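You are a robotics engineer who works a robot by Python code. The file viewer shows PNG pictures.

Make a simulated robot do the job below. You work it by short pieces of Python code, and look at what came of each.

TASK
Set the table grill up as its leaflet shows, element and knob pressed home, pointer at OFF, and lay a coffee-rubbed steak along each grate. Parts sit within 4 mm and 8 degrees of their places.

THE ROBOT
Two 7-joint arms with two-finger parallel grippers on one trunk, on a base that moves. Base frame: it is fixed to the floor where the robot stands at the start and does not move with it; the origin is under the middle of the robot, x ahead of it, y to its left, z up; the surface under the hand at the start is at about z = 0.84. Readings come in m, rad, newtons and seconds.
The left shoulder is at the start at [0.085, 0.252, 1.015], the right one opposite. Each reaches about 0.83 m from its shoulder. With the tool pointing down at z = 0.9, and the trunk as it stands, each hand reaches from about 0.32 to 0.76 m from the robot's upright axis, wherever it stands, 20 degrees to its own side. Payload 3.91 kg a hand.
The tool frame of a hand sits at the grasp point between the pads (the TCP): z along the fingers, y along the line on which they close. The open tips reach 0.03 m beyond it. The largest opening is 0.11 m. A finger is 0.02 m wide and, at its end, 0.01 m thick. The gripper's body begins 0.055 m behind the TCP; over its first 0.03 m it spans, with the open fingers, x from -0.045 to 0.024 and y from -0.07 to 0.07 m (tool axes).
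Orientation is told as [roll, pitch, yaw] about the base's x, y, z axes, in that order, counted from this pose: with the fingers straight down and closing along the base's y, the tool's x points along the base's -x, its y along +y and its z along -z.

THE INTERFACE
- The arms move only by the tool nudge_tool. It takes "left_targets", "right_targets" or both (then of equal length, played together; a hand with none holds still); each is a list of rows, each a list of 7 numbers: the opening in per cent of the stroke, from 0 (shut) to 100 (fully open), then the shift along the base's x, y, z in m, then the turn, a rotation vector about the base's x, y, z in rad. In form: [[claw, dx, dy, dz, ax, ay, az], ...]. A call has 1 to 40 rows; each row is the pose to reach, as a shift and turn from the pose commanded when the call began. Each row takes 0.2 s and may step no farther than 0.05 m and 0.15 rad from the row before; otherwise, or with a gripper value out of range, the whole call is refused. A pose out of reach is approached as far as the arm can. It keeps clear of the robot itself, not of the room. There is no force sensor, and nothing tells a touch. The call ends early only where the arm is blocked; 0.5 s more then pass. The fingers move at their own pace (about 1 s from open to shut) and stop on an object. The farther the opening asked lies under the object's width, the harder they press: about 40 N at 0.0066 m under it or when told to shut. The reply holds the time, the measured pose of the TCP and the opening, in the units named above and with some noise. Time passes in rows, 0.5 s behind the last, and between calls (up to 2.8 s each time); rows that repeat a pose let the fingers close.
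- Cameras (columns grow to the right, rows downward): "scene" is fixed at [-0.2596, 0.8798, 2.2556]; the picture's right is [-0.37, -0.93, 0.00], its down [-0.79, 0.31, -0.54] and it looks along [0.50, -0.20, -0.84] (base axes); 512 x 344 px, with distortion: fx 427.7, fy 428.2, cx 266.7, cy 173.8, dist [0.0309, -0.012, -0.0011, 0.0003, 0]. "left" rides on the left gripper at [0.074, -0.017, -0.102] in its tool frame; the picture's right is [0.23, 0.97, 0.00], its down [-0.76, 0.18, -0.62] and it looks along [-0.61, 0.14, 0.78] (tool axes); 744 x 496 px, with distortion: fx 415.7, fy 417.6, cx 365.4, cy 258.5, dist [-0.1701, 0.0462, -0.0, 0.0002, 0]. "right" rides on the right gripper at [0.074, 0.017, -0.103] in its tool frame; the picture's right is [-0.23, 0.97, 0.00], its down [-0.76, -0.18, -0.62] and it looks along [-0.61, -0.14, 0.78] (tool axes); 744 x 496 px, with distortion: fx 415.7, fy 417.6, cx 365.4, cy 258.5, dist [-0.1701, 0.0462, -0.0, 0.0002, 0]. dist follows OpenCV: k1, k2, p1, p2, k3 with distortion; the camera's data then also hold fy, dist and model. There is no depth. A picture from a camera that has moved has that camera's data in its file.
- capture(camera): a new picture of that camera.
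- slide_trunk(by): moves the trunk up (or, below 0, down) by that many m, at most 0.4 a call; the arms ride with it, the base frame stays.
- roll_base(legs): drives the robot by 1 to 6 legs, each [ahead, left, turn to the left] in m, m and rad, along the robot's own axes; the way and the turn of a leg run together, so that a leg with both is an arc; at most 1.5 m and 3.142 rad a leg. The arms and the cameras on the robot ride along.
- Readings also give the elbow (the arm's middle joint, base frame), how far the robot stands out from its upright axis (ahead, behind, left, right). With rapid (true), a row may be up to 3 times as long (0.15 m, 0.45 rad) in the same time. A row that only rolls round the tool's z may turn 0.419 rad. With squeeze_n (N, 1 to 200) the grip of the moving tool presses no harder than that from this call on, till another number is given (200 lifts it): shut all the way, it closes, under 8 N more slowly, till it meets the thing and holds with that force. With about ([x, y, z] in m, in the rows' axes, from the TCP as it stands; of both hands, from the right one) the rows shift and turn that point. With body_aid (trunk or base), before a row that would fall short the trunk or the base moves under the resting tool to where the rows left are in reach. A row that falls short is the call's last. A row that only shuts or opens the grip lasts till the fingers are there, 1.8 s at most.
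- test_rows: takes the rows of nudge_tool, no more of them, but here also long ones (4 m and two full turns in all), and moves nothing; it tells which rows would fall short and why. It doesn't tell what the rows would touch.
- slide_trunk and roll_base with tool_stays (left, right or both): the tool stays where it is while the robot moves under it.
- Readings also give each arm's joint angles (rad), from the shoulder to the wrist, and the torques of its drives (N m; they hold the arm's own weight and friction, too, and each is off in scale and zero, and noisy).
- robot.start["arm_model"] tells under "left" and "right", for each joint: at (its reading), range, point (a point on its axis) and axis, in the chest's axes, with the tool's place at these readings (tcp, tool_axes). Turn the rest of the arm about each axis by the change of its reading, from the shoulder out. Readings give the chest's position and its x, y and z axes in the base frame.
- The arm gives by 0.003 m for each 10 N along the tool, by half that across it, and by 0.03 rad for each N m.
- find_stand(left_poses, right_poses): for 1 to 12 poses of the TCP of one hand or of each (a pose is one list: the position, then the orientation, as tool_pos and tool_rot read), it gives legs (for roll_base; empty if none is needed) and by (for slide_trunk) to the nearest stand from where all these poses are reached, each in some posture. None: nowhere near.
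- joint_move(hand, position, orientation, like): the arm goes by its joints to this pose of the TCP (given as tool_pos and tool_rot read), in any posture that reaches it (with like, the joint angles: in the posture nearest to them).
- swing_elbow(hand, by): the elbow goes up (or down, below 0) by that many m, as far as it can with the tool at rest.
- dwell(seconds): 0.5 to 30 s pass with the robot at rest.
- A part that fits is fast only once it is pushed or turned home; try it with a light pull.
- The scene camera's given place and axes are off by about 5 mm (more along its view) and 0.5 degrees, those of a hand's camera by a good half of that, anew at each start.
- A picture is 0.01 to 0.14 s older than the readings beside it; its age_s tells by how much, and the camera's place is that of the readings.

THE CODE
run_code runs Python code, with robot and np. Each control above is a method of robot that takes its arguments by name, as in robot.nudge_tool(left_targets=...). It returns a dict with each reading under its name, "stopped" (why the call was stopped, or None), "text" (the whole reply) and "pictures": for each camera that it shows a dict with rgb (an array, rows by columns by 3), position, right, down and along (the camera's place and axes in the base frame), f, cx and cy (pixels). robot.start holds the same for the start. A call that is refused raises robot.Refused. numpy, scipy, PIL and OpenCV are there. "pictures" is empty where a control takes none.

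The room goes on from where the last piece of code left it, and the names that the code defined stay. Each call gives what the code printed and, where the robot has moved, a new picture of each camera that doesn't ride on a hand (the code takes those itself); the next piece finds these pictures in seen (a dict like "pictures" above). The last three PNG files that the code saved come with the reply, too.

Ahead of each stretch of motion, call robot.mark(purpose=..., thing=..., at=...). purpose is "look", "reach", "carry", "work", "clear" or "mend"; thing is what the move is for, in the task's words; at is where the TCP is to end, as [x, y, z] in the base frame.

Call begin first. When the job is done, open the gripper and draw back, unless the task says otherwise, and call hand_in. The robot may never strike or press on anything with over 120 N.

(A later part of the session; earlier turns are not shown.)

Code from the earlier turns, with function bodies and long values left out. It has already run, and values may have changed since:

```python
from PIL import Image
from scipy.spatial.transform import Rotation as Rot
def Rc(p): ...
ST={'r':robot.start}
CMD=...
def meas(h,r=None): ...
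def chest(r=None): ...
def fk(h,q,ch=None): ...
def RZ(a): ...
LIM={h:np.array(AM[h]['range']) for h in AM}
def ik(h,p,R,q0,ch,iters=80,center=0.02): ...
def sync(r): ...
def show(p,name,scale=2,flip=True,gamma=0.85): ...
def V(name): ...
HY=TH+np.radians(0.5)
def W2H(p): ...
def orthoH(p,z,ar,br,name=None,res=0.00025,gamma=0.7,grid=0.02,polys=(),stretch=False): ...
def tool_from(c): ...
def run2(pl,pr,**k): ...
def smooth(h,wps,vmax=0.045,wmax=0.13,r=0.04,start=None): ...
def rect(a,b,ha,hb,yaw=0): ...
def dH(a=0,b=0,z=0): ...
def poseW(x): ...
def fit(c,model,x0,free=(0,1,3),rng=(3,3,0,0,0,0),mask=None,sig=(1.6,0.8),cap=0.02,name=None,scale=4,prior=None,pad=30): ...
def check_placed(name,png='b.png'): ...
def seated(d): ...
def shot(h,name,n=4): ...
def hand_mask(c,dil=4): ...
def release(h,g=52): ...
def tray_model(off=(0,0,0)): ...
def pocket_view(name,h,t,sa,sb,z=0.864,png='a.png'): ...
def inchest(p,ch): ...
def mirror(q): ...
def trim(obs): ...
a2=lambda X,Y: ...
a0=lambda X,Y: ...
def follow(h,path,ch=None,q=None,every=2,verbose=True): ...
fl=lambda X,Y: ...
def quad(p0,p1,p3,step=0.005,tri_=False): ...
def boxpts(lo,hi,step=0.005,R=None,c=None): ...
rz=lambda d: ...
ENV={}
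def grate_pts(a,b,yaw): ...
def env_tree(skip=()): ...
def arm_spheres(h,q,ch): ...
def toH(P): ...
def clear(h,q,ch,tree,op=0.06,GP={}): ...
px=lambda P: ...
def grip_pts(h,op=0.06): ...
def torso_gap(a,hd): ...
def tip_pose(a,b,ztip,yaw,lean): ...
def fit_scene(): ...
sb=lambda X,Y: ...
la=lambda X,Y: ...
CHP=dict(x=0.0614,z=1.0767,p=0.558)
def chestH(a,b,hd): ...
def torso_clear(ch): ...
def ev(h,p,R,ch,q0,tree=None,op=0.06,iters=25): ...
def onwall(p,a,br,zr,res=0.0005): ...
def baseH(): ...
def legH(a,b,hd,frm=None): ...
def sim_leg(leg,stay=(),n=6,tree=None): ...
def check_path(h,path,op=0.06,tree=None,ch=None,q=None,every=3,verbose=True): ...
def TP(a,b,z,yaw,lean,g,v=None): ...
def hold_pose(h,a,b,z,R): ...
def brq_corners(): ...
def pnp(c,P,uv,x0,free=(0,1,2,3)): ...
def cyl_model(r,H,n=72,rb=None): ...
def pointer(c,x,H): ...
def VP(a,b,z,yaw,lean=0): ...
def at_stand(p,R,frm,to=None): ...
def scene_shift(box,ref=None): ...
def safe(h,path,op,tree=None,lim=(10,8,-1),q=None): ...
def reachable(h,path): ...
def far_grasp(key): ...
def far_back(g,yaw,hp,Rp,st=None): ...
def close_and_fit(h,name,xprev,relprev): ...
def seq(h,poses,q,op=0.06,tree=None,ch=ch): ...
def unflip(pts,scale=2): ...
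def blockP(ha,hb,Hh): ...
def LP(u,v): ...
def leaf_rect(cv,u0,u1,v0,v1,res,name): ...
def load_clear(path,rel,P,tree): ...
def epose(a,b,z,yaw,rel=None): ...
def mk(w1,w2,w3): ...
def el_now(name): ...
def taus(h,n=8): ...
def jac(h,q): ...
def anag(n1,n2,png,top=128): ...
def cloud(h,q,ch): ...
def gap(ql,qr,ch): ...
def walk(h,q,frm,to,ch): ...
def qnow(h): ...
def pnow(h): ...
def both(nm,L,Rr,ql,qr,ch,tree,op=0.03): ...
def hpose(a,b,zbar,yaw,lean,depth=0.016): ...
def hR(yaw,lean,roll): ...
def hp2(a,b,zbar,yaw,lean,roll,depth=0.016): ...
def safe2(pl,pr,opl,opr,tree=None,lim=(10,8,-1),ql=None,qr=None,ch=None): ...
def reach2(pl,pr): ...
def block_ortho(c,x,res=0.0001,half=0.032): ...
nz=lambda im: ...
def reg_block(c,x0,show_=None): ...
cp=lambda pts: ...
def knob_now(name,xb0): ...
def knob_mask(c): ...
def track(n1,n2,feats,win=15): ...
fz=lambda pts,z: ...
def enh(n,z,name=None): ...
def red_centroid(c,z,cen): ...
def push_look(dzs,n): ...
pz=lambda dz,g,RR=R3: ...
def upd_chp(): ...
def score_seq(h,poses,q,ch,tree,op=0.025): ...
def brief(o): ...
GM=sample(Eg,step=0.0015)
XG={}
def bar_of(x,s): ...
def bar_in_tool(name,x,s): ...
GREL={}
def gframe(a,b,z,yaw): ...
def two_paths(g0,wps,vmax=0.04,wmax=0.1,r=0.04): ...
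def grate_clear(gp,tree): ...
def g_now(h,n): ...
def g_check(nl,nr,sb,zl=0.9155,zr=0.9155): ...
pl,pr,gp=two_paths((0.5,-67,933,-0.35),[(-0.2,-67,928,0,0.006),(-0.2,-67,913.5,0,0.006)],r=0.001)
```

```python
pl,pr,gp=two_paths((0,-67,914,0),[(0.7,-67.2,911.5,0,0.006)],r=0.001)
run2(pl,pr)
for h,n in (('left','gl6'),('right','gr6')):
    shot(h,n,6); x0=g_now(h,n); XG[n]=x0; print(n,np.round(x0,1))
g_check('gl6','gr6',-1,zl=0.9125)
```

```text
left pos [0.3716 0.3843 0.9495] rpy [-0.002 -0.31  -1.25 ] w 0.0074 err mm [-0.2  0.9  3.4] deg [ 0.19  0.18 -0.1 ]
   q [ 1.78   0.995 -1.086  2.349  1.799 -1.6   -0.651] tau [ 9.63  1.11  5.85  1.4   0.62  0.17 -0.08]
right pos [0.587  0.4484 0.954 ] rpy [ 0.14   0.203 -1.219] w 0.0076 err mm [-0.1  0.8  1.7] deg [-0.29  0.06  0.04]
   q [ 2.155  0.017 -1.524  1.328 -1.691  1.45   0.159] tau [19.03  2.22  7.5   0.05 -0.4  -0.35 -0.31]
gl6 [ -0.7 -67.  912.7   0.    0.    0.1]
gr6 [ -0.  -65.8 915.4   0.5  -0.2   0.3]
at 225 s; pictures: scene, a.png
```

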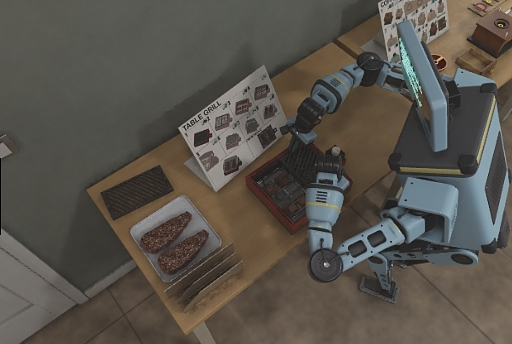

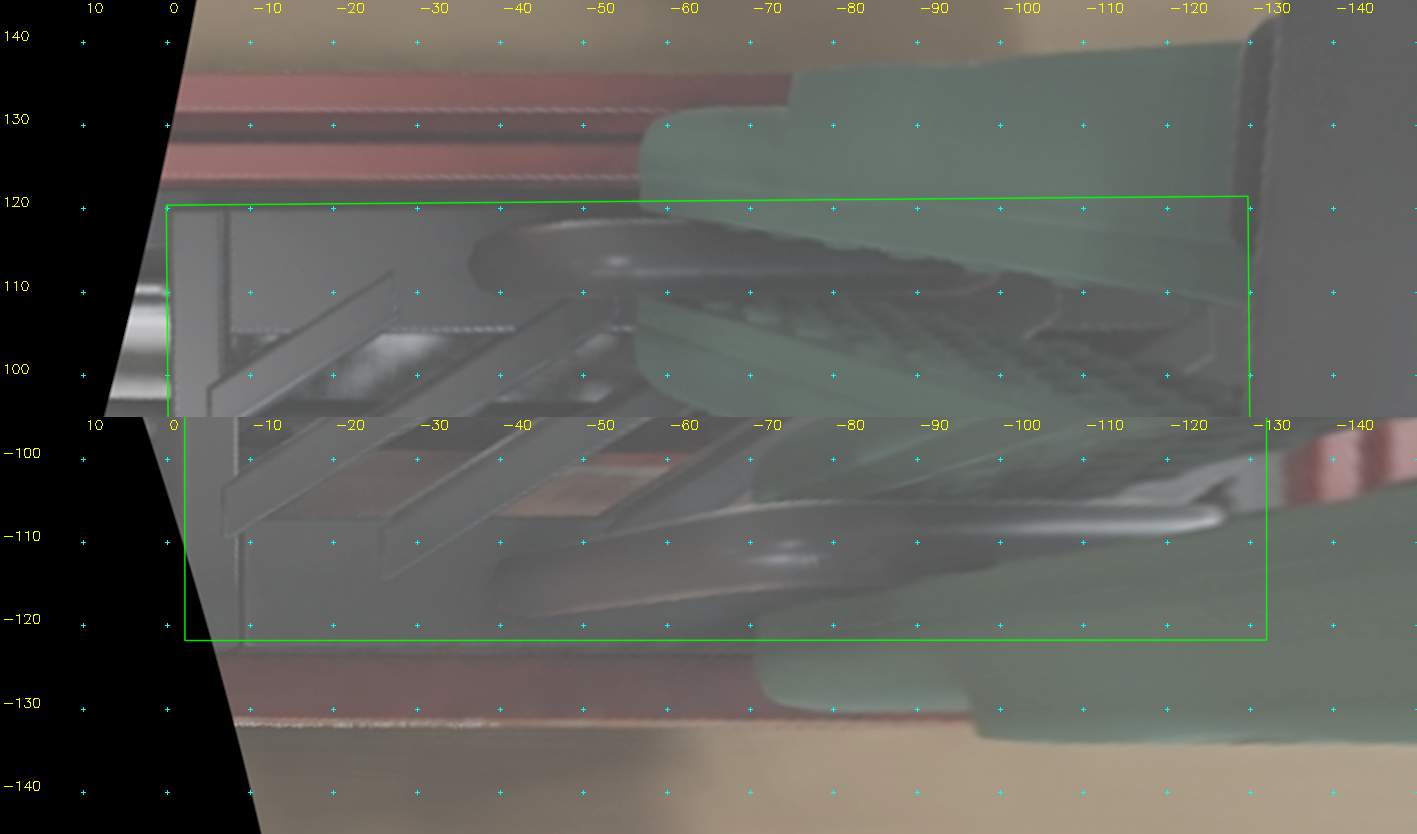

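```python
import inspect
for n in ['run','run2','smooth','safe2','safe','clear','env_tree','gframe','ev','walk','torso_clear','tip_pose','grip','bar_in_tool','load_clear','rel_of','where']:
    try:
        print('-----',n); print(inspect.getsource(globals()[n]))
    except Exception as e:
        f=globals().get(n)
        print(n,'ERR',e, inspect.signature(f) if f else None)
print({k:(np.round(v.min(0),3),np.round(v.max(0),3)) for k,v in ENV.items()})
for h in ('left','right'): print(h,np.round(W2H(CMD[h]['p'])*1000,1),np.round(W2H(meas(h)[0])*1000,1),CMD[h]['g'],np.round(ST['r'][h+'_joint angles'],2))
print(baseH(),CHP)
s=shot('scene','s_now'); Image.fromarray(s['rgb']).resize((1536,1032),Image.LANCZOS).save('a.png')
```

```text
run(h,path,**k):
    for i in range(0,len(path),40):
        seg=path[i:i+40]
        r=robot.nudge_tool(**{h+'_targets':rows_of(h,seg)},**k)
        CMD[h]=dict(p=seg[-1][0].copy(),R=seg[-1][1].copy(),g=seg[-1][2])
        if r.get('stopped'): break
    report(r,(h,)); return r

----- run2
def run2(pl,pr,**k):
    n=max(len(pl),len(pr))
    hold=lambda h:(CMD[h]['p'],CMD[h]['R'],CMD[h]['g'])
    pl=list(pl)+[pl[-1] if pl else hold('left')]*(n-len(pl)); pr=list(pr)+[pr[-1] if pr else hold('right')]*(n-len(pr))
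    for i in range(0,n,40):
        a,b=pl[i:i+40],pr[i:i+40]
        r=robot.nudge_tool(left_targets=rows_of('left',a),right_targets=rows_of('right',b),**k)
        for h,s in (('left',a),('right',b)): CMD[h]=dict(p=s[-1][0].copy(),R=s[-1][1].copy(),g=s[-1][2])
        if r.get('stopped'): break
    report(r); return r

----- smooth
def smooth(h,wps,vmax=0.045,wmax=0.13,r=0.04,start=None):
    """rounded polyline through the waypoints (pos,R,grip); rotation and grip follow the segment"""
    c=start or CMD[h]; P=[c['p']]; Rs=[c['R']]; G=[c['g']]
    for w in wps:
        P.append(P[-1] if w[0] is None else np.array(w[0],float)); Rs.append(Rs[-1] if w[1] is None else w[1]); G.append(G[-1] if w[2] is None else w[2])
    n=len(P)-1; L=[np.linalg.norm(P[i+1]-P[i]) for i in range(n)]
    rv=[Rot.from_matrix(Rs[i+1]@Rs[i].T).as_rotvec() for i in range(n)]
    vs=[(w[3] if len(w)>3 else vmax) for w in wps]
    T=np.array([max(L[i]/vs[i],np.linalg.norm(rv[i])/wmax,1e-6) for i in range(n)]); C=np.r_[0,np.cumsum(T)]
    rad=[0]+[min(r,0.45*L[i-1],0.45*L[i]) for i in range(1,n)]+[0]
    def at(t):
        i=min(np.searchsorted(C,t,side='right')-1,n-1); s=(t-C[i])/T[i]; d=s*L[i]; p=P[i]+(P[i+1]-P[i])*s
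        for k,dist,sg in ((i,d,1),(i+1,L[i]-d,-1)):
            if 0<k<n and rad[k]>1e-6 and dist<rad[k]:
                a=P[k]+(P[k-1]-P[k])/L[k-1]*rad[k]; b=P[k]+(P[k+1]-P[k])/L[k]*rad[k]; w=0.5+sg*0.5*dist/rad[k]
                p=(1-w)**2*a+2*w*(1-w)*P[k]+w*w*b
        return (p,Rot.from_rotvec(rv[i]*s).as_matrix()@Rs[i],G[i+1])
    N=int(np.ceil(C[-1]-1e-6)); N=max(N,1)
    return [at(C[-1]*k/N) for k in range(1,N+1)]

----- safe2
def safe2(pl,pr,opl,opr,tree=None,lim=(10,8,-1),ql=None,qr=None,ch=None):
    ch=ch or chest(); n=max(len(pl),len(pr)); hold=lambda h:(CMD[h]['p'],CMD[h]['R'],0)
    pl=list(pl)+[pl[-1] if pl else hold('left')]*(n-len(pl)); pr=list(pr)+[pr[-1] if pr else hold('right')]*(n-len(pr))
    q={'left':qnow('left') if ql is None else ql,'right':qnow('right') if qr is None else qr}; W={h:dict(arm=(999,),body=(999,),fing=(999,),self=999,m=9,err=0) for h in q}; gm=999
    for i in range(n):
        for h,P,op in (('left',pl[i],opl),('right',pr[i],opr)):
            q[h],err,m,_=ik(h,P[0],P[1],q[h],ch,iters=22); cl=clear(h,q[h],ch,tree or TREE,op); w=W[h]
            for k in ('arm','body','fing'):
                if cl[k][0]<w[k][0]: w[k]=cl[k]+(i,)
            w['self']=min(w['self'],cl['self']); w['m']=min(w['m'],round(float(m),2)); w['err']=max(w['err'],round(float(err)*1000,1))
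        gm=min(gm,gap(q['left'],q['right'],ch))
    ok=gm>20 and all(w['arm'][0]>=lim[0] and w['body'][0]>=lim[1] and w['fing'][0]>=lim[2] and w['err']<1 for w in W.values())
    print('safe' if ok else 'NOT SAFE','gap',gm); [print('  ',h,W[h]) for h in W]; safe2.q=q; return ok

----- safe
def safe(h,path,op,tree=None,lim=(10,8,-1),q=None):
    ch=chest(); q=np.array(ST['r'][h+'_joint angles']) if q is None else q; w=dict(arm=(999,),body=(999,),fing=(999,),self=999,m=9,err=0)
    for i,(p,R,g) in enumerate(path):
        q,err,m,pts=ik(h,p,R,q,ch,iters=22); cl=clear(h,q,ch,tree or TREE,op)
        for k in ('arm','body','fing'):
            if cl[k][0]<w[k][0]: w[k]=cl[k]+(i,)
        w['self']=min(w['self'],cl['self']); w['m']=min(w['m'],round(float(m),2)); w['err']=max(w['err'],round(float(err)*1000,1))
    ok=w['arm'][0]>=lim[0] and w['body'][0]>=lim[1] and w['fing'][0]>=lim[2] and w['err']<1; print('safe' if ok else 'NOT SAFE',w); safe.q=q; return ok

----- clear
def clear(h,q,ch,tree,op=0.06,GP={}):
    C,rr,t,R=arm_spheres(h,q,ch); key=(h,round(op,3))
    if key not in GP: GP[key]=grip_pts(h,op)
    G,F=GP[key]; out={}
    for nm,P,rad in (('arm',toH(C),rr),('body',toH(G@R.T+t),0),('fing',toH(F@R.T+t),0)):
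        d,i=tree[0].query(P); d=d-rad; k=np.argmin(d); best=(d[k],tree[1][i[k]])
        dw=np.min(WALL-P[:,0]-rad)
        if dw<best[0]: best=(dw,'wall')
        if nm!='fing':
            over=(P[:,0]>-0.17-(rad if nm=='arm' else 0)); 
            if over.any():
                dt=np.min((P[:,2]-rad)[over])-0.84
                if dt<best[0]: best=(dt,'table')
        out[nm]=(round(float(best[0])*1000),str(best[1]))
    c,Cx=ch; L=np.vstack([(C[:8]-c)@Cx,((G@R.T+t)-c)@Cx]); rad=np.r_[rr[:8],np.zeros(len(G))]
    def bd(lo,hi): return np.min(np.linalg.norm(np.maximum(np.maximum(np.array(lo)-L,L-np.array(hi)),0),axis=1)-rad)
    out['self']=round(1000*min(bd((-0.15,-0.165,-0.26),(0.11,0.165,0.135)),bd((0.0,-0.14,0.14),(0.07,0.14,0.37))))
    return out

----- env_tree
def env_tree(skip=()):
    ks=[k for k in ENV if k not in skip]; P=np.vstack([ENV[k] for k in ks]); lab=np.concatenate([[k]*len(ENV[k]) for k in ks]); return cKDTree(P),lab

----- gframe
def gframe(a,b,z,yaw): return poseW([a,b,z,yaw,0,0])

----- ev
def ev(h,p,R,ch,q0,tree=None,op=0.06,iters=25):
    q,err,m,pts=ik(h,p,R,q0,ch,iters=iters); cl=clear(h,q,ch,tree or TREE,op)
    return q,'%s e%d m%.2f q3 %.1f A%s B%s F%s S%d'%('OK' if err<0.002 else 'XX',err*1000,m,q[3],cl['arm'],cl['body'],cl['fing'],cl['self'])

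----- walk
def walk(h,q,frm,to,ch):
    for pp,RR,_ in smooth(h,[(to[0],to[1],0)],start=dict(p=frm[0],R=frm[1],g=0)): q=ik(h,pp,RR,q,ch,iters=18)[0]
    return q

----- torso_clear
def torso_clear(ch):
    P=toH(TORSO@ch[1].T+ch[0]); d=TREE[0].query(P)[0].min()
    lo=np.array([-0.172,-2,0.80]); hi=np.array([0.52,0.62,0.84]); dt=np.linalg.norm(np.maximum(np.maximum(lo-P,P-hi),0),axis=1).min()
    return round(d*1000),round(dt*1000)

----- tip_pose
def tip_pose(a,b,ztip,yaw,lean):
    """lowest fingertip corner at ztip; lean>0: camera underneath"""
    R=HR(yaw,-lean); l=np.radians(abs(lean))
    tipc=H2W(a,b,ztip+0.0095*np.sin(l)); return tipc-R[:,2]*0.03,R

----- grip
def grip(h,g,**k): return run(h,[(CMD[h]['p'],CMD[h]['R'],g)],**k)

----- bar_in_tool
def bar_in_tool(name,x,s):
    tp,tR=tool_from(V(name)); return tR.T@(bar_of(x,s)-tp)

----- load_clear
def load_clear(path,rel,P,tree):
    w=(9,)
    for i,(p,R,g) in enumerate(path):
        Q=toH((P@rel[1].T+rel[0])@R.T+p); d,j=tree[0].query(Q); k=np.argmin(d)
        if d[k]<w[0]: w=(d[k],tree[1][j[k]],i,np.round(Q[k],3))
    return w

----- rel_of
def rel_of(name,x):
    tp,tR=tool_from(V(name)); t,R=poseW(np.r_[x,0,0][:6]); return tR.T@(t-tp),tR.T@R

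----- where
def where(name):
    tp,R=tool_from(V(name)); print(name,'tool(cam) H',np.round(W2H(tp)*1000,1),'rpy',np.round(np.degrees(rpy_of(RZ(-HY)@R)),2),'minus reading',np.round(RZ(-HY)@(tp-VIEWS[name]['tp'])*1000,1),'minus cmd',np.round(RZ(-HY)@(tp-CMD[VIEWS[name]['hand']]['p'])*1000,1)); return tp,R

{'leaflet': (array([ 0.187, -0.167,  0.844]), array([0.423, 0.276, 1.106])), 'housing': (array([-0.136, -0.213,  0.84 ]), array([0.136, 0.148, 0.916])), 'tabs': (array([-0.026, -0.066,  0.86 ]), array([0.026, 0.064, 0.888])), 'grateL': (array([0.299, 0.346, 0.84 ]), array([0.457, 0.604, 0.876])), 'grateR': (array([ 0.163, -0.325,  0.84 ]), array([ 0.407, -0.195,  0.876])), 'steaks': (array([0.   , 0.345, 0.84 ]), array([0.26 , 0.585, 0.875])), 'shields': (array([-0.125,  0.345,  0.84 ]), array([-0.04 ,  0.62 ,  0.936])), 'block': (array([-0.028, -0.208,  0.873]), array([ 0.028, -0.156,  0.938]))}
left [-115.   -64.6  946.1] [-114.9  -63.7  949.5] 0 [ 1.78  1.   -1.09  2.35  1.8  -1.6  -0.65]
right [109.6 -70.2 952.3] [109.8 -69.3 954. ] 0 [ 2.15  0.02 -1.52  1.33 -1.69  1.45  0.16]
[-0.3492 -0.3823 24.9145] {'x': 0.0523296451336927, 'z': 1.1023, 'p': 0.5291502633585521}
at 225 s; pictures: a.png
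```

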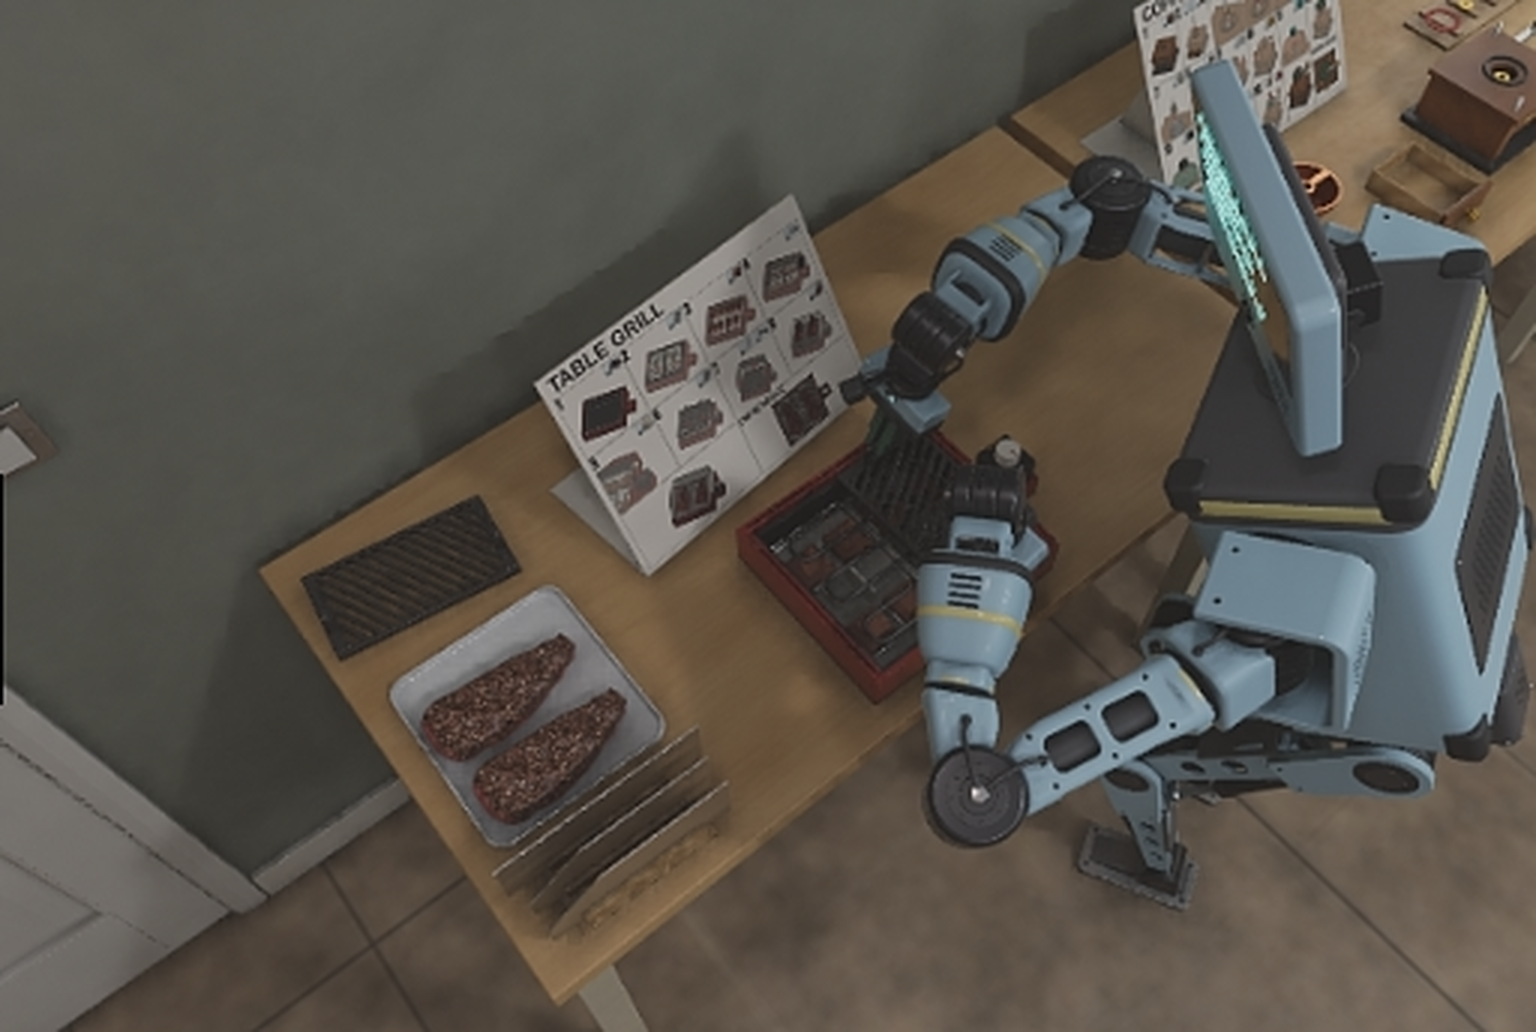

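```python
import time, itertools
ENV.pop('grateR',None)
ENV['gR']=np.vstack([boxpts((-0.121,-0.132,0.904),(0.121,-0.002,0.915),0.008)]+[boxpts((s*0.1144-0.004,-0.096,0.915),(s*0.1144+0.004,-0.038,0.943),0.005) for s in (-1,1)])
TREE=env_tree(); T4=env_tree(('grateL',))
Q0={'left':np.array([0.9,0.3,-0.6,1.6,0.5,-0.5,0.]),'right':None}
print(robot.start['left_joint angles'],robot.start['right_joint angles'])
for h in ('left','right'): print(h,[np.round(j['range'],2).tolist() for j in robot.start['arm_model'][h]['joints']] if 'joints' in robot.start['arm_model'][h] else robot.start['arm_model'][h])
```

```text
[0.518, 2.286, 0.578, 1.538, 2.328, -1.934, 0.367] [2.78, 0.0, -1.288, 1.185, -1.068, 2.011, -1.754]
left {'at': [0.51889, 2.28725, 0.5784, 1.53816, 2.32879, -1.93435, 0.36669], 'range': [[-1.15192, 2.96706], [-0.40143, 2.56563], [-2.56563, 2.56563], [0.03491, 2.51327], [-2.86234, 2.86234], [-2.00713, 2.00713], [-3.00197, 3.00197]], 'point': [[0.02, 0.182, 0.0], [0.02, 0.252, 0.0], [-0.0125, 0.3273, 0.0569], [-0.0727, 0.4922, 0.213], [-0.0327, 0.4823, 0.3071], [0.0742, 0.4125, 0.4725], [0.1058, 0.4125, 0.4274]], 'axis': [[0.0, -1.0, 0.0], [0.8684, 0.0, 0.4959], [0.3256, -0.7542, -0.5702], [0.7879, 0.5498, -0.2773], [-0.5118, 0.3342, -0.7915], [-0.293, -0.9339, -0.2049], [-0.5729, -0.0002, 0.8197]], 'slides': [False, False, False, False, False, False, False], 'tcp': [0.1831, 0.4125, 0.3167], 'tool_axes': [[-0.8197, -0.0011, -0.5729], [-0.001, 1.0, -0.0005], [0.5729, 0.0002, -0.8197]]}
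right {'at': [2.78101, -0.00052, -1.28893, 1.18473, -1.06744, 2.00992, -1.75423], 'range': [[-1.15192, 2.96706], [-0.40143, 2.56563], [-2.56563, 2.56563], [0.03491, 2.51327], [-2.86234, 2.86234], [-2.00713, 2.00713], [-3.00197, 3.00197]], 'point': [[0.02, -0.182, 0.0], [0.02, -0.252, 0.0], [0.0552, -0.2519, 0.0934], [0.1296, -0.223, 0.3143], [0.1317, -0.1463, 0.3828], [0.109, 0.0396, 0.4753], [0.1406, 0.0396, 0.4302]], 'axis': [[0.0, -1.0, 0.0], [0.9357, 0.0, -0.3529], [0.3529, 0.0006, 0.9357], [-0.8987, -0.2782, 0.3391], [-0.1085, 0.89, 0.4428], [-0.8058, 0.1821, -0.5635], [0.5731, -0.0002, -0.8195]], 'slides': [False, False, False, False, False, False, False], 'tcp': [0.2179, 0.0396, 0.3195], 'tool_axes': [[-0.8195, -0.0002, -0.5731], [-0.0001, 1.0, -0.0003], [0.5731, -0.0002, -0.8195]]}
at 225 s; pictures: none, as the robot has not moved
```

```python
GLx=np.array([378,475,851,83.]); 
def hand_on(g,s,lean,roll,flip=0):
    """g: grate pose (a,b,ztop,yaw); s: which handle (+1 at +x of the grate); lean>0 toward the grate's +y side; roll>0 outward"""
    t,Rg=poseW(np.r_[g,0,0]); bar=t+Rg@np.array([s*0.1144,0,0.024])
    R=Rg@RZ(-HY)@(hR(-90,lean,0) if not flip else hR(-270,-lean,0))
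    R=Rot.from_rotvec(Rg[:,1]*np.radians(roll*s)).as_matrix()@R
    return bar-R[:,2]*0.016,R
p,R=hand_on(GLx,1,25,10); print(np.round(W2H(p),3),np.round(RZ(-HY)@R,2))
seed={'left':np.array([1.3,0.5,-0.9,1.6,1.0,-1.0,0.0]),'right':np.array([1.3,0.5,-0.9,1.6,-1.0,1.0,0.0])}
def best_q(h,P,ch,tree,seeds):
    b=None
    for q0 in seeds:
        q,err,m,_=ik(h,P[0],P[1],q0,ch,iters=45)
        if err>0.003: sc=-1000*err-100; cl=None
        else:
            cl=clear(h,q,ch,tree,0.03); sc=min(cl['arm'][0],cl['body'][0]+10,cl['self']+5,m*150,(q[1]+0.14)*200+10,(q[3]-0.35)*100+10,60)
        if b is None or sc>b[0]: b=(sc,q,cl)
    return b
t0=time.time()
seeds={h:[qnow(h)] for h in seed}
for st in [(-0.33,0.45,0),(-0.33,0.45,10),(-0.33,0.52,0),(-0.33,0.55,-10),(-0.33,0.40,10)]:
    ch=chestH(*st); print(st,torso_clear(ch))
    for h,s in (('left',1),('right',-1)):
        print('  ',h,[ (l,[round(best_q(h,hand_on(GLx,s,l,ro),ch,T4,seeds[h])[0]) for ro in (-10,0,15)]) for l in (0,10,20,30,40)])
print(time.time()-t0)
```

```text
[0.386 0.592 0.889] [[-0.91  0.12  0.4 ]
 [ 0.04  0.98 -0.21]
 [-0.42 -0.17 -0.89]]
(-0.33, 0.45, 0) (106, 114)
   left [(0, [-124, -121, -120]), (10, [34, 38, 39]), (20, [60, 60, 60]), (30, [51, 56, 60]), (40, [30, 34, 39])]
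   right [(0, [-116, -6, -24]), (10, [28, 6, -10]), (20, [33, 19, 2]), (30, [42, 33, 23]), (40, [29, 31, 30])]
(-0.33, 0.45, 10) (87, 90)
   left [(0, [-167, -164, -164]), (10, [-135, -132, -132]), (20, [-14, 6, 19]), (30, [34, 45, 59]), (40, [30, 34, 39])]
   right [(0, [3, -25, -32]), (10, [8, -9, -16]), (20, [19, 7, 4]), (30, [30, 22, 24]), (40, [29, 31, 30])]
(-0.33, 0.52, 0) (106, 114)
   left [(0, [-142, -136, -130]), (10, [-108, -6, 21]), (20, [41, 57, 60]), (30, [51, 56, 60]), (40, [30, 34, 39])]
   right [(0, [5, 1, -22]), (10, [28, 9, -8]), (20, [37, 24, 1]), (30, [47, 38, 22]), (40, [29, 31, 30])]
(-0.33, 0.55, -10) (93, 102)
   left [(0, [-107, 8, 28]), (10, [53, 60, 60]), (20, [60, 60, 60]), (30, [51, 56, 60]), (40, [30, 34, 39])]
   right [(0, [-137, -127, -123]), (10, [-105, 18, -11]), (20, [41, 40, -1]), (30, [51, 53, 20]), (40, [29, 31, 30])]
(-0.33, 0.4, 10) (95, 90)
   left [(0, [-158, -158, -160]), (10, [-125, -125, -128]), (20, [24, 32, 26]), (30, [51, 56, 60]), (40, [30, 34, 39])]
   right [(0, [6, -26, -33]), (10, [8, -12, -18]), (20, [17, 5, 5]), (30, [28, 19, 21]), (40, [29, 30, 30])]
5.577847719192505
at 225 s; pictures: none, as the robot has not moved
```

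```python
def mv_rel(P,ch0,ch1):
    T=ch1[1]@ch0[1].T; return ch1[0]+T@(P[0]-ch0[0]),T@P[1]
def sc_of(h,q,err,m,ch,tree):
    if err>0.003: return -1000*err-100
    cl=clear(h,q,ch,tree,0.03); return min(cl['arm'][0],cl['body'][0]+10,cl['self']+5,m*150,(q[1]+0.14)*200+10,(q[3]-0.35)*100+10,60)
chp=chestH(-0.33,0.50,0)
t0=time.time()
qp={}
for h,s in (('left',1),('right',-1)):
    for l in (20,30):
        for ro in (-10,0,10):
            qp[h,l,ro]=best_q(h,hand_on(GLx,s,l,ro),chp,T4,seeds[h])[1]
def place_sc(h,s,l,ro,st,yaw):
    ch=chestH(*st); q=qp[h,l,ro].copy(); P=hand_on([0,67.1,915,yaw],s,l,ro)
    f=fk(h,q,ch)
    for pp,RR,_ in smooth(h,[(P[0],P[1],0)],start=dict(p=f[0],R=f[1],g=0),vmax=0.15,wmax=0.4): q=ik(h,pp,RR,q,ch,iters=8)[0]
    q,err,m,_=ik(h,P[0],P[1],q,ch,iters=30); return sc_of(h,q,err,m,ch,T4),q,ch
for yaw,sts in ((0,[(-0.48,0.1,0),(-0.45,0.2,-15),(-0.42,0.3,-25),(-0.36,0.38,-25),(-0.38,0.42,-40),(-0.36,0.3,-15),(-0.45,0.1,-20)]),(180,[(-0.48,0.05,10),(-0.48,0.0,15),(-0.45,-0.1,25),(-0.4,-0.2,25)])):
    for st in sts:
        print(yaw,st,torso_clear(chestH(*st)))
        for h,s in (('left',1),('right',-1)):
            print('    ',h,[(l,[round(place_sc(h,s,l,ro,st,yaw)[0]) for ro in (-10,0,10)]) for l in (20,30)])
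print(time.time()-t0)
```

```text
0 (-0.48, 0.1, 0) (236, 243)
     left [(20, [60, 60, 50]), (30, [44, 46, 52])]
     right [(20, [50, 52, 53]), (30, [39, 38, 34])]
0 (-0.45, 0.2, -15) (177, 182)
     left [(20, [60, 60, 60]), (30, [55, 51, 49])]
     right [(20, [50, 54, 49]), (30, [39, 42, 42])]
0 (-0.42, 0.3, -25) (132, 136)
     left [(20, [60, 60, 60]), (30, [60, 60, 60])]
     right [(20, [50, 54, 39]), (30, [43, 47, 46])]
0 (-0.36, 0.38, -25) (80, 83)
     left [(20, [57, 57, 54]), (30, [60, 60, 60])]
     right [(20, [36, 18, -106]), (30, [35, 19, 3])]
0 (-0.38, 0.42, -40) (77, 74)
     left [(20, [60, 60, 60]), (30, [60, 60, 60])]
     right [(20, [49, 55, 47]), (30, [44, 49, 46])]
0 (-0.36, 0.3, -15) (98, 104)
     left [(20, [57, 55, 52]), (30, [60, 60, 60])]
     right [(20, [21, 4, -140]), (30, [25, 11, -117])]
0 (-0.45, 0.1, -20) (180, 172)
     left [(20, [60, 60, 60]), (30, [52, 47, 44])]
     right [(20, [-12, -9, -8]), (30, [-35, -32, -31])]
180 (-0.48, 0.05, 10) (213, 220)
     left [(20, [4, -105, -132]), (30, [-19, -104, -121])]
     right [(20, [-257, -280, -296]), (30, [-278, -293, -300])]
180 (-0.48, 0.0, 15) (203, 209)
     left [(20, [15, -104, -135]), (30, [-9, -10, -116])]
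     right [(20, [-226, -253, -270]), (30, [-244, -264, -273])]
180 (-0.45, -0.1, 25) (168, 164)
     left [(20, [36, 12, -131]), (30, [15, 10, -131])]
     right [(20, [-147, -179, -200]), (30, [-150, -184, -201])]
180 (-0.4, -0.2, 25) (164, 119)
     left [(20, [38, 17, -115]), (30, [32, 7, -141])]
     right [(20, [-107, -141, -166]), (30, [6, -132, -157])]
6.285970687866211
at 225 s; pictures: none, as the robot has not moved
```

```python
for h,s in (('left',1),('right',-1)):
    qp[h,25,0]=best_q(h,hand_on(GLx,s,25,0),chp,T4,seeds[h])[1]
Tn=env_tree(('grateL','shields','steaks'))
later=[('rackB',VP(-0.046,0.485,0.925,-90)),('rack3',VP(-0.122,0.485,0.925,-90)),('up3',VP(-0.122,0.485,1.04,-90)),('shR',VP(0,-0.141,1.02,0)),('shB',VP(0.13,0,1.02,-90)),('shL',VP(0,0.141,1.0,0)),('st2',VP(0.16,0.48,0.875,-90)),('st1',VP(0.057,0.48,0.875,-90)),('upR',VP(-0.02,-0.065,1.05,0)),('plR',VP(-0.02,-0.065,0.945,0)),('plL',VP(-0.02,0.06,0.945,0))]
for st in [(-0.48,0.1,0),(-0.47,0.15,-5),(-0.46,0.15,0),(-0.45,0.2,-10),(-0.45,0.1,0),(-0.45,0.05,5),(-0.45,0.12,8),(-0.48,0.18,5)]:
    a=[place_sc(h,s,25,0,st,0) for h,s in (('left',1),('right',-1))]; ch=a[0][2]
    o,q=score_seq('left',[p for _,p in later],a[0][1],ch,Tn)
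    print(st,[round(x[0]) for x in a],'gap',gap(a[0][1],a[1][1],ch),' '.join('%s:%d'%(n,(-x['err']-100 if x['err']>3 else min(x['arm'],x['self']+5,x['m']*150,(x['q1']+0.14)*200+10,(x['q3']-0.35)*100+10,99))) for (n,_),x in zip(later,o)))
```

```text
(-0.48, 0.1, 0) [59, 47] gap 69 rackB:56 rack3:32 up3:14 shR:-202 shB:-208 shL:-755 st2:-817 st1:-803 upR:-1003 plR:-1031 plL:-1021
(-0.47, 0.15, -5) [57, 48] gap 83 rackB:47 rack3:8 up3:13 shR:-231 shB:-204 shL:-776 st2:-835 st1:-832 upR:-982 plR:-1012 plL:-1003
(-0.46, 0.15, 0) [55, 48] gap 78 rackB:52 rack3:13 up3:20 shR:-289 shB:-267 shL:-747 st2:-800 st1:-780 upR:-1011 plR:-1037 plL:-1021
(-0.45, 0.2, -10) [60, 49] gap 98 rackB:20 rack3:-158 up3:3 shR:-392 shB:-206 shL:-815 st2:-847 st1:-860 upR:-961 plR:-994 plL:-986
(-0.45, 0.1, 0) [55, 49] gap 79 rackB:55 rack3:17 up3:10 shR:-226 shB:-27 shL:66 st2:76 st1:74 upR:-17 plR:-13 plL:63
(-0.45, 0.05, 5) [56, 38] gap 68 rackB:56 rack3:40 up3:11 shR:-182 shB:-21 shL:65 st2:75 st1:75 upR:-6 plR:-4 plL:71
(-0.45, 0.12, 8) [30, 49] gap 67 rackB:62 rack3:29 up3:28 shR:-326 shB:-310 shL:-764 st2:-695 st1:-714 upR:-1064 plR:-1079 plL:-1054
(-0.48, 0.18, 5) [-7, 45] gap 57 rackB:64 rack3:30 up3:35 shR:-503 shB:-348 shL:-599 st2:-695 st1:-710 upR:-1032 plR:-1056 plL:-1034
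at 225 s; pictures: none, as the robot has not moved
```

```python
LIM0={h:LIM[h].copy() for h in LIM}
for h in LIM: LIM[h][1,0]=-0.17
def sq(x): return -x['err']-100 if x['err']>3 else min(x['arm'],x['self']+5,(x['q1']+0.16)*200,(x['q3']-0.35)*100+10,99)
ch=chestH(-0.45,0.05,5); qs0=place_sc('left',1,25,0,(-0.45,0.05,5),0)[1]
for st in [(-0.48,0.1,0),(-0.45,0.05,5),(-0.45,0.05,0),(-0.48,0.05,0),(-0.48,0.05,-5),(-0.48,0.0,0),(-0.45,0.0,5),(-0.45,-0.03,10),(-0.5,0.08,-8),(-0.47,0.08,-10),(-0.43,0.0,0)]:
    a=[place_sc(h,s,25,0,st,0) for h,s in (('left',1),('right',-1))]; ch=a[0][2]
    o=[]
    for n,P in later:
        o.append(score_seq('left',[P],qs0,ch,Tn)[0][0])
    print(st,[round(x[0]) for x in a],'gap',gap(a[0][1],a[1][1],ch),' '.join('%s:%d'%(n,sq(x)) for (n,_),x in zip(later,o)))
```

```text
(-0.48, 0.1, 0) [54, 36] gap 69 rackB:99 rack3:99 up3:99 shR:-333 shB:-197 shL:98 st2:79 st1:99 upR:-187 plR:-174 plL:55
(-0.45, 0.05, 5) [59, 26] gap 68 rackB:99 rack3:99 up3:99 shR:-281 shB:-179 shL:99 st2:76 st1:99 upR:-141 plR:-134 plL:65
(-0.45, 0.05, 0) [54, 13] gap 76 rackB:99 rack3:99 up3:99 shR:-223 shB:10 shL:99 st2:90 st1:99 upR:9 plR:12 plL:87
(-0.48, 0.05, 0) [58, 14] gap 66 rackB:99 rack3:99 up3:99 shR:-244 shB:-145 shL:99 st2:69 st1:99 upR:5 plR:9 plL:84
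(-0.48, 0.05, -5) [53, -108] gap 71 rackB:99 rack3:99 up3:99 shR:-175 shB:27 shL:99 st2:83 st1:99 upR:29 plR:33 plL:99
(-0.48, 0.0, 0) [56, -131] gap 53 rackB:99 rack3:99 up3:99 shR:-148 shB:26 shL:99 st2:53 st1:99 upR:36 plR:40 plL:99
(-0.45, 0.0, 5) [56, 5] gap 63 rackB:99 rack3:99 up3:99 shR:-195 shB:11 shL:99 st2:62 st1:99 upR:18 plR:20 plL:94
(-0.45, -0.03, 10) [60, 6] gap 51 rackB:99 rack3:99 up3:99 shR:-203 shB:-117 shL:99 st2:22 st1:99 upR:14 plR:16 plL:89
(-0.5, 0.08, -8) [55, 4] gap 74 rackB:99 rack3:99 up3:99 shR:-209 shB:11 shL:99 st2:84 st1:99 upR:22 plR:27 plL:99
(-0.47, 0.08, -10) [51, -110] gap 84 rackB:99 rack3:99 up3:99 shR:-156 shB:46 shL:99 st2:99 st1:99 upR:35 plR:39 plL:99
(-0.43, 0.0, 0) [50, -138] gap 64 rackB:99 rack3:99 up3:99 shR:-121 shB:51 shL:99 st2:91 st1:99 upR:42 plR:43 plL:99
at 225 s; pictures: none, as the robot has not moved
```

```python
for h in LIM: LIM[h][1,0]=-0.17
PST=(-0.33,0.50,0); chp=chestH(*PST); chn=chest()
TRV={h:mv_rel((hand_on(GLx,s,25,0)[0]+dH(-0.19,0,0.15),hand_on(GLx,s,25,0)[1]),chp,chestH(*baseH())) for h,s in (('left',1),('right',-1))}
for h in TRV: print(h,np.round(W2H(TRV[h][0]),3))
def rel_path(h,dz,mid=None):
    p,R=CMD[h]['p']+np.array([0,0,dz]),CMD[h]['R']
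    w=[(p-R[:,2]*0.035,R,26,0.02),(p-R[:,2]*0.05+np.array([0,0,0.015]),R,26,0.03)]+(mid or [])+[(TRV[h][0],TRV[h][1],26)]
    return [(p,R,26)],smooth(h,w,start=dict(p=p,R=R,g=26),r=0.02)
ol,pl=rel_path('left',0.003); orr,pr=rel_path('right',0.002)
print(len(pl),len(pr))
T5=env_tree(('gR',))
safe2(ol+pl[:4],orr+pr[:4],0.03,0.03,tree=T5); safe2(pl[3:],pr[3:],0.03,0.03,ql=safe2.q['left'],qr=safe2.q['right']); print(reach2(ol+pl,orr+pr))
qe=safe2.q; print(np.round(qe['left'],2),np.round(qe['right'],2))
leg=legH(*PST); print(leg)
f=baseH()
for s in np.linspace(0,1,9):
    th=leg[2]*s; d=np.array(leg[:2])*s
    if abs(th)>1e-4: d=np.array([[np.sin(th),-(1-np.cos(th))],[1-np.cos(th),np.sin(th)]])/th@d
    p=f[:2]+rz(f[2])[:2,:2]@d; hd=f[2]+np.degrees(th); ch=chestH(p[0],p[1],hd)
    print(np.round(p,3),round(hd),torso_clear(ch),[ (lambda c:(c['arm'],c['body'],c['fing']))(clear(h,qe[h],ch,TREE,0.03)) for h in qe])
```

```text
left [ 0.089 -0.08   1.04 ]
right [ 0.16  -0.298  1.04 ]
18 18
safe gap 85
   left {'arm': (128, 'housing', 0), 'body': (78, 'housing', 0), 'fing': (2, 'housing', 0), 'self': 104, 'm': 0.16, 'err': 0}
   right {'arm': (138, 'housing', 0), 'body': (74, 'block', 0), 'fing': (10, 'housing', 0), 'self': 178, 'm': 0.19, 'err': 0}
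safe gap 39
   left {'arm': (169, 'gR', 0), 'body': (118, 'gR', 0), 'fing': (39, 'gR', 0), 'self': 105, 'm': 0.24, 'err': 0}
   right {'arm': (171, 'table', 0), 'body': (124, 'block', 0), 'fing': (45, 'gR', 0), 'self': 132, 'm': 0.25, 'err': 0}
True
[ 2.35  0.52 -1.52  1.9   1.42 -1.53  1.26] [ 2.45  0.65 -1.62  2.05 -1.67  1.57 -1.63]
[0.210756532631554, 0.8641861937630454, -0.4348407346410207]
[-0.349 -0.382] 25 (191, 75) [((189, 'housing'), (141, 'block'), (60, 'gR')), ((167, 'table'), (171, 'block'), (154, 'housing'))]
[-0.368 -0.273] 22 (165, 98) [((196, 'gR'), (141, 'gR'), (63, 'gR')), ((167, 'table'), (141, 'block'), (97, 'housing'))]
[-0.381 -0.162] 19 (143, 115) [((168, 'shields'), (155, 'gR'), (86, 'housing')), ((167, 'table'), (133, 'gR'), (62, 'gR'))]
[-0.387 -0.051] 16 (125, 128) [((165, 'shields'), (157, 'housing'), (86, 'housing')), ((161, 'housing'), (132, 'gR'), (60, 'gR'))]
[-0.388  0.06 ] 12 (128, 135) [((165, 'shields'), (165, 'housing'), (121, 'housing')), ((135, 'housing'), (132, 'gR'), (75, 'gR'))]
[-0.382  0.171] 9 (130, 137) [((165, 'shields'), (144, 'shields'), (127, 'steaks')), ((130, 'gR'), (157, 'housing'), (86, 'housing'))]
[-0.371  0.282] 6 (127, 134) [((158, 'shields'), (151, 'shields'), (127, 'steaks')), ((139, 'housing'), (157, 'leaflet'), (89, 'housing'))]
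[-0.353  0.391] 3 (124, 127) [((150, 'shields'), (162, 'shields'), (127, 'steaks')), ((137, 'housing'), (147, 'leaflet'), (97, 'leaflet'))]
[-0.33  0.5 ] 0 (106, 114) [((161, 'shields'), (175, 'shields'), (127, 'steaks')), ((143, 'shields'), (143, 'leaflet'), (110, 'leaflet'))]
at 225 s; pictures: scene
```

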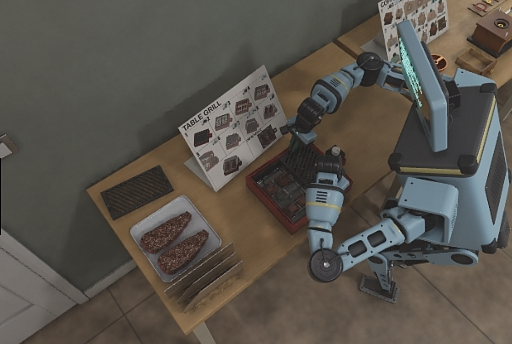

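```python
robot.mark(purpose='clear',thing='right grate',at=[float(x) for x in pl[4][0]])
r=run2(ol+ol+ol+pl[:4],orr+orr+orr+pr[:4])
a=shot('left','gr_l9'); b=shot('right','gr_r9')
Image.fromarray(np.hstack([a['rgb'],b['rgb']])).save('a.png')
for n in ('gr_l9','gr_r9'):
    XG[n]=fit(V(n),GM,[-1,-67,915,0],free=(0,1,2,3),rng=(3,3,0,1.5,0,0),name='b.png' if n=='gr_l9' else 'c.png',scale=2); print(n,np.round(XG[n],1),fit.score)
```

```text
left pos [0.3821 0.3995 1.015 ] rpy [ 0.011 -0.32  -1.115] w 0.0287 err mm [-0.1 -1.1  1.3] deg [ 0.11 -0.09 -0.17]
   q [ 1.911  0.97  -0.997  2.269  1.927 -1.677 -0.513] tau [11.18  0.46  6.74 -0.43  0.16  0.36 -0.1 ]
right pos [0.5948 0.423  1.0184] rpy [ 0.177  0.164 -1.076] w 0.0283 err mm [ 1.5  2.  -1. ] deg [0.17 0.13 0.1 ]
   q [ 2.257  0.079 -1.456  1.405 -1.611  1.564  0.028] tau [19.05  1.03  8.36 -0.16 -0.24 -0.39 -0.09]
gr_l9 [ -2.  -66.5 914.3   0.3   0.    0. ] 0.7103278553143012
gr_r9 [ -0.1 -66.1 915.3   0.5   0.    0. ] 0.8207005052294782
at 227 s; pictures: scene, a.png, b.png, c.png
```

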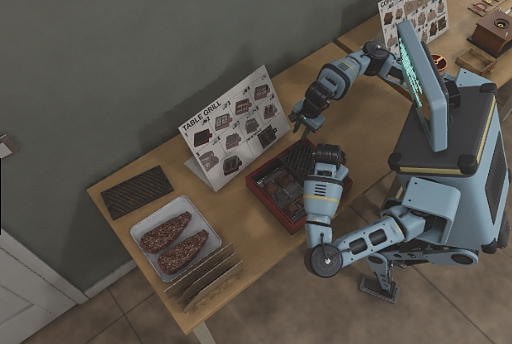

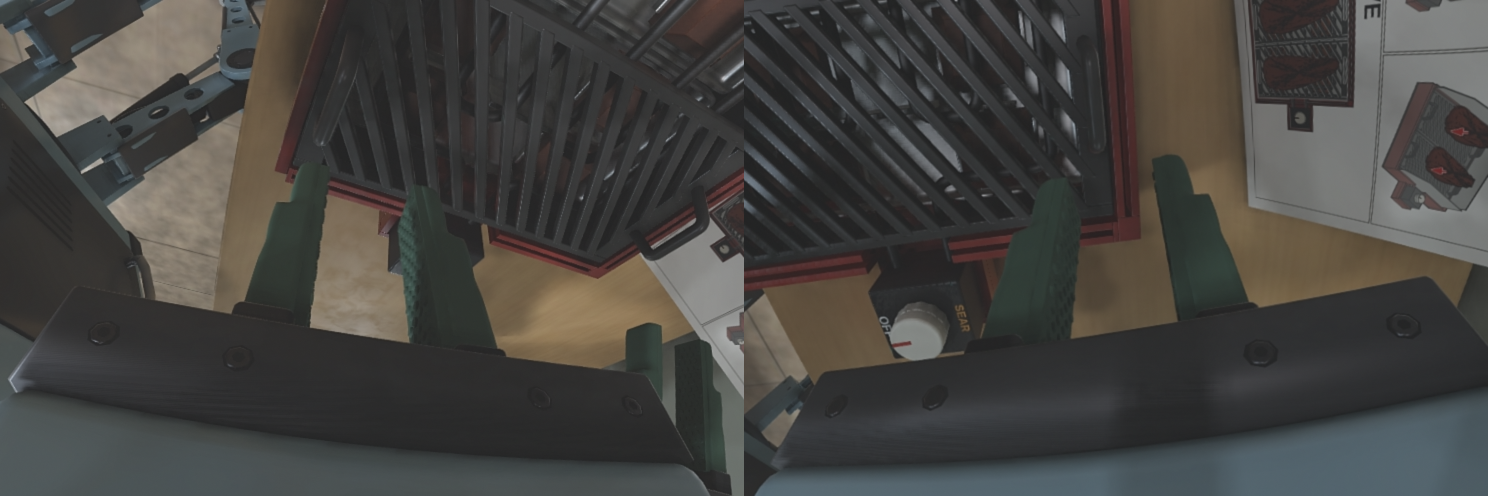

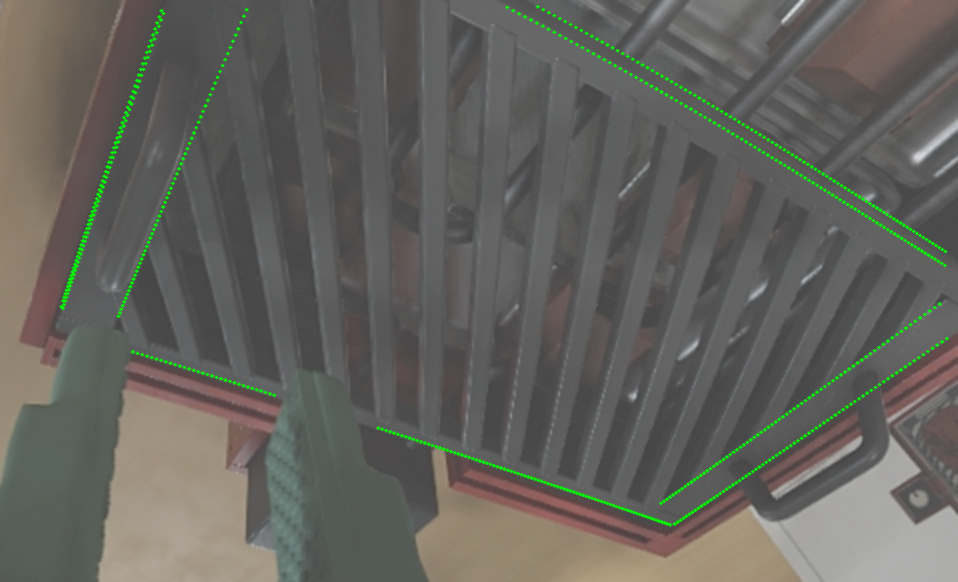

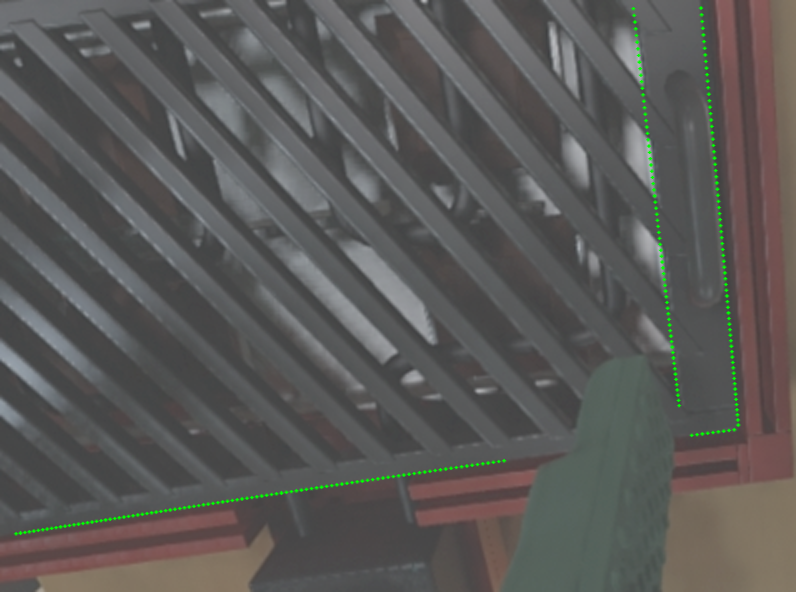

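```python
tg=hand_on(GLx,1,25,0)[0]
robot.mark(purpose='reach',thing='left grate',at=[float(x) for x in tg])
r=run2(pl[4:],pr[4:])
a=shot('left','tr_l'); b=shot('right','tr_r')
qe={h:qnow(h) for h in ('left','right')}
leg=legH(*PST); f=baseH(); ok=True
for s in np.linspace(0,1,9):
    th=leg[2]*s; d=np.array(leg[:2])*s
    if abs(th)>1e-4: d=np.array([[np.sin(th),-(1-np.cos(th))],[1-np.cos(th),np.sin(th)]])/th@d
    p=f[:2]+rz(f[2])[:2,:2]@d; hd=f[2]+np.degrees(th); ch=chestH(p[0],p[1],hd)
    c=[clear(h,qe[h],ch,TREE,0.03) for h in qe]; m=min(min(x['arm'][0],x['body'][0],x['fing'][0]) for x in c); ok&=m>40; print(m,end=' ')
if ok and not r.get('stopped'):
    r=robot.roll_base(legs=[leg]); print(r.get('stopped')); sync(r); upd_chp(); print(baseH(),CHP)
    a=shot('left','gl_l0'); b=shot('right','gl_r0')
Image.fromarray(np.hstack([a['rgb'],b['rgb']])).save('a.png')
```

```text
left pos [0.5702 0.4322 1.0414] rpy [ 0.001 -0.439  0.628] w 0.0287 err mm [-0.8  0.2  1.9] deg [ 0.13 -0.09  0.09]
   q [ 2.117  0.48  -1.262  1.895  1.272 -1.737  1.222] tau [16.46  0.24  8.07 -0.18 -0.32  0.23 -0.17]
right pos [0.7063 0.2466 1.0393] rpy [-0.005 -0.441  0.63 ] w 0.0283 err mm [ 1.1 -0.1 -0.2] deg [-0.05 -0.37  0.06]
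   q [ 2.351  0.649 -1.524  2.047 -1.731  1.635 -1.642] tau [16.26 -0.38  7.96 -1.22 -0.44 -0.25 -0.11]
53 56 54 52 68 77 81 92 106 stopped in leg 1: the robot was blocked (the scanner: something stands in the base's way); the commanded pose is now the measured one
{'x': 0.05295791187083501, 'z': 1.1113, 'p': 0.517719746431795}
[-0.3565  0.3738  3.4859] {'x': 0.05295791187083501, 'z': 1.1113, 'p': 0.517719746431795}
at 241 s; pictures: scene, a.png
```

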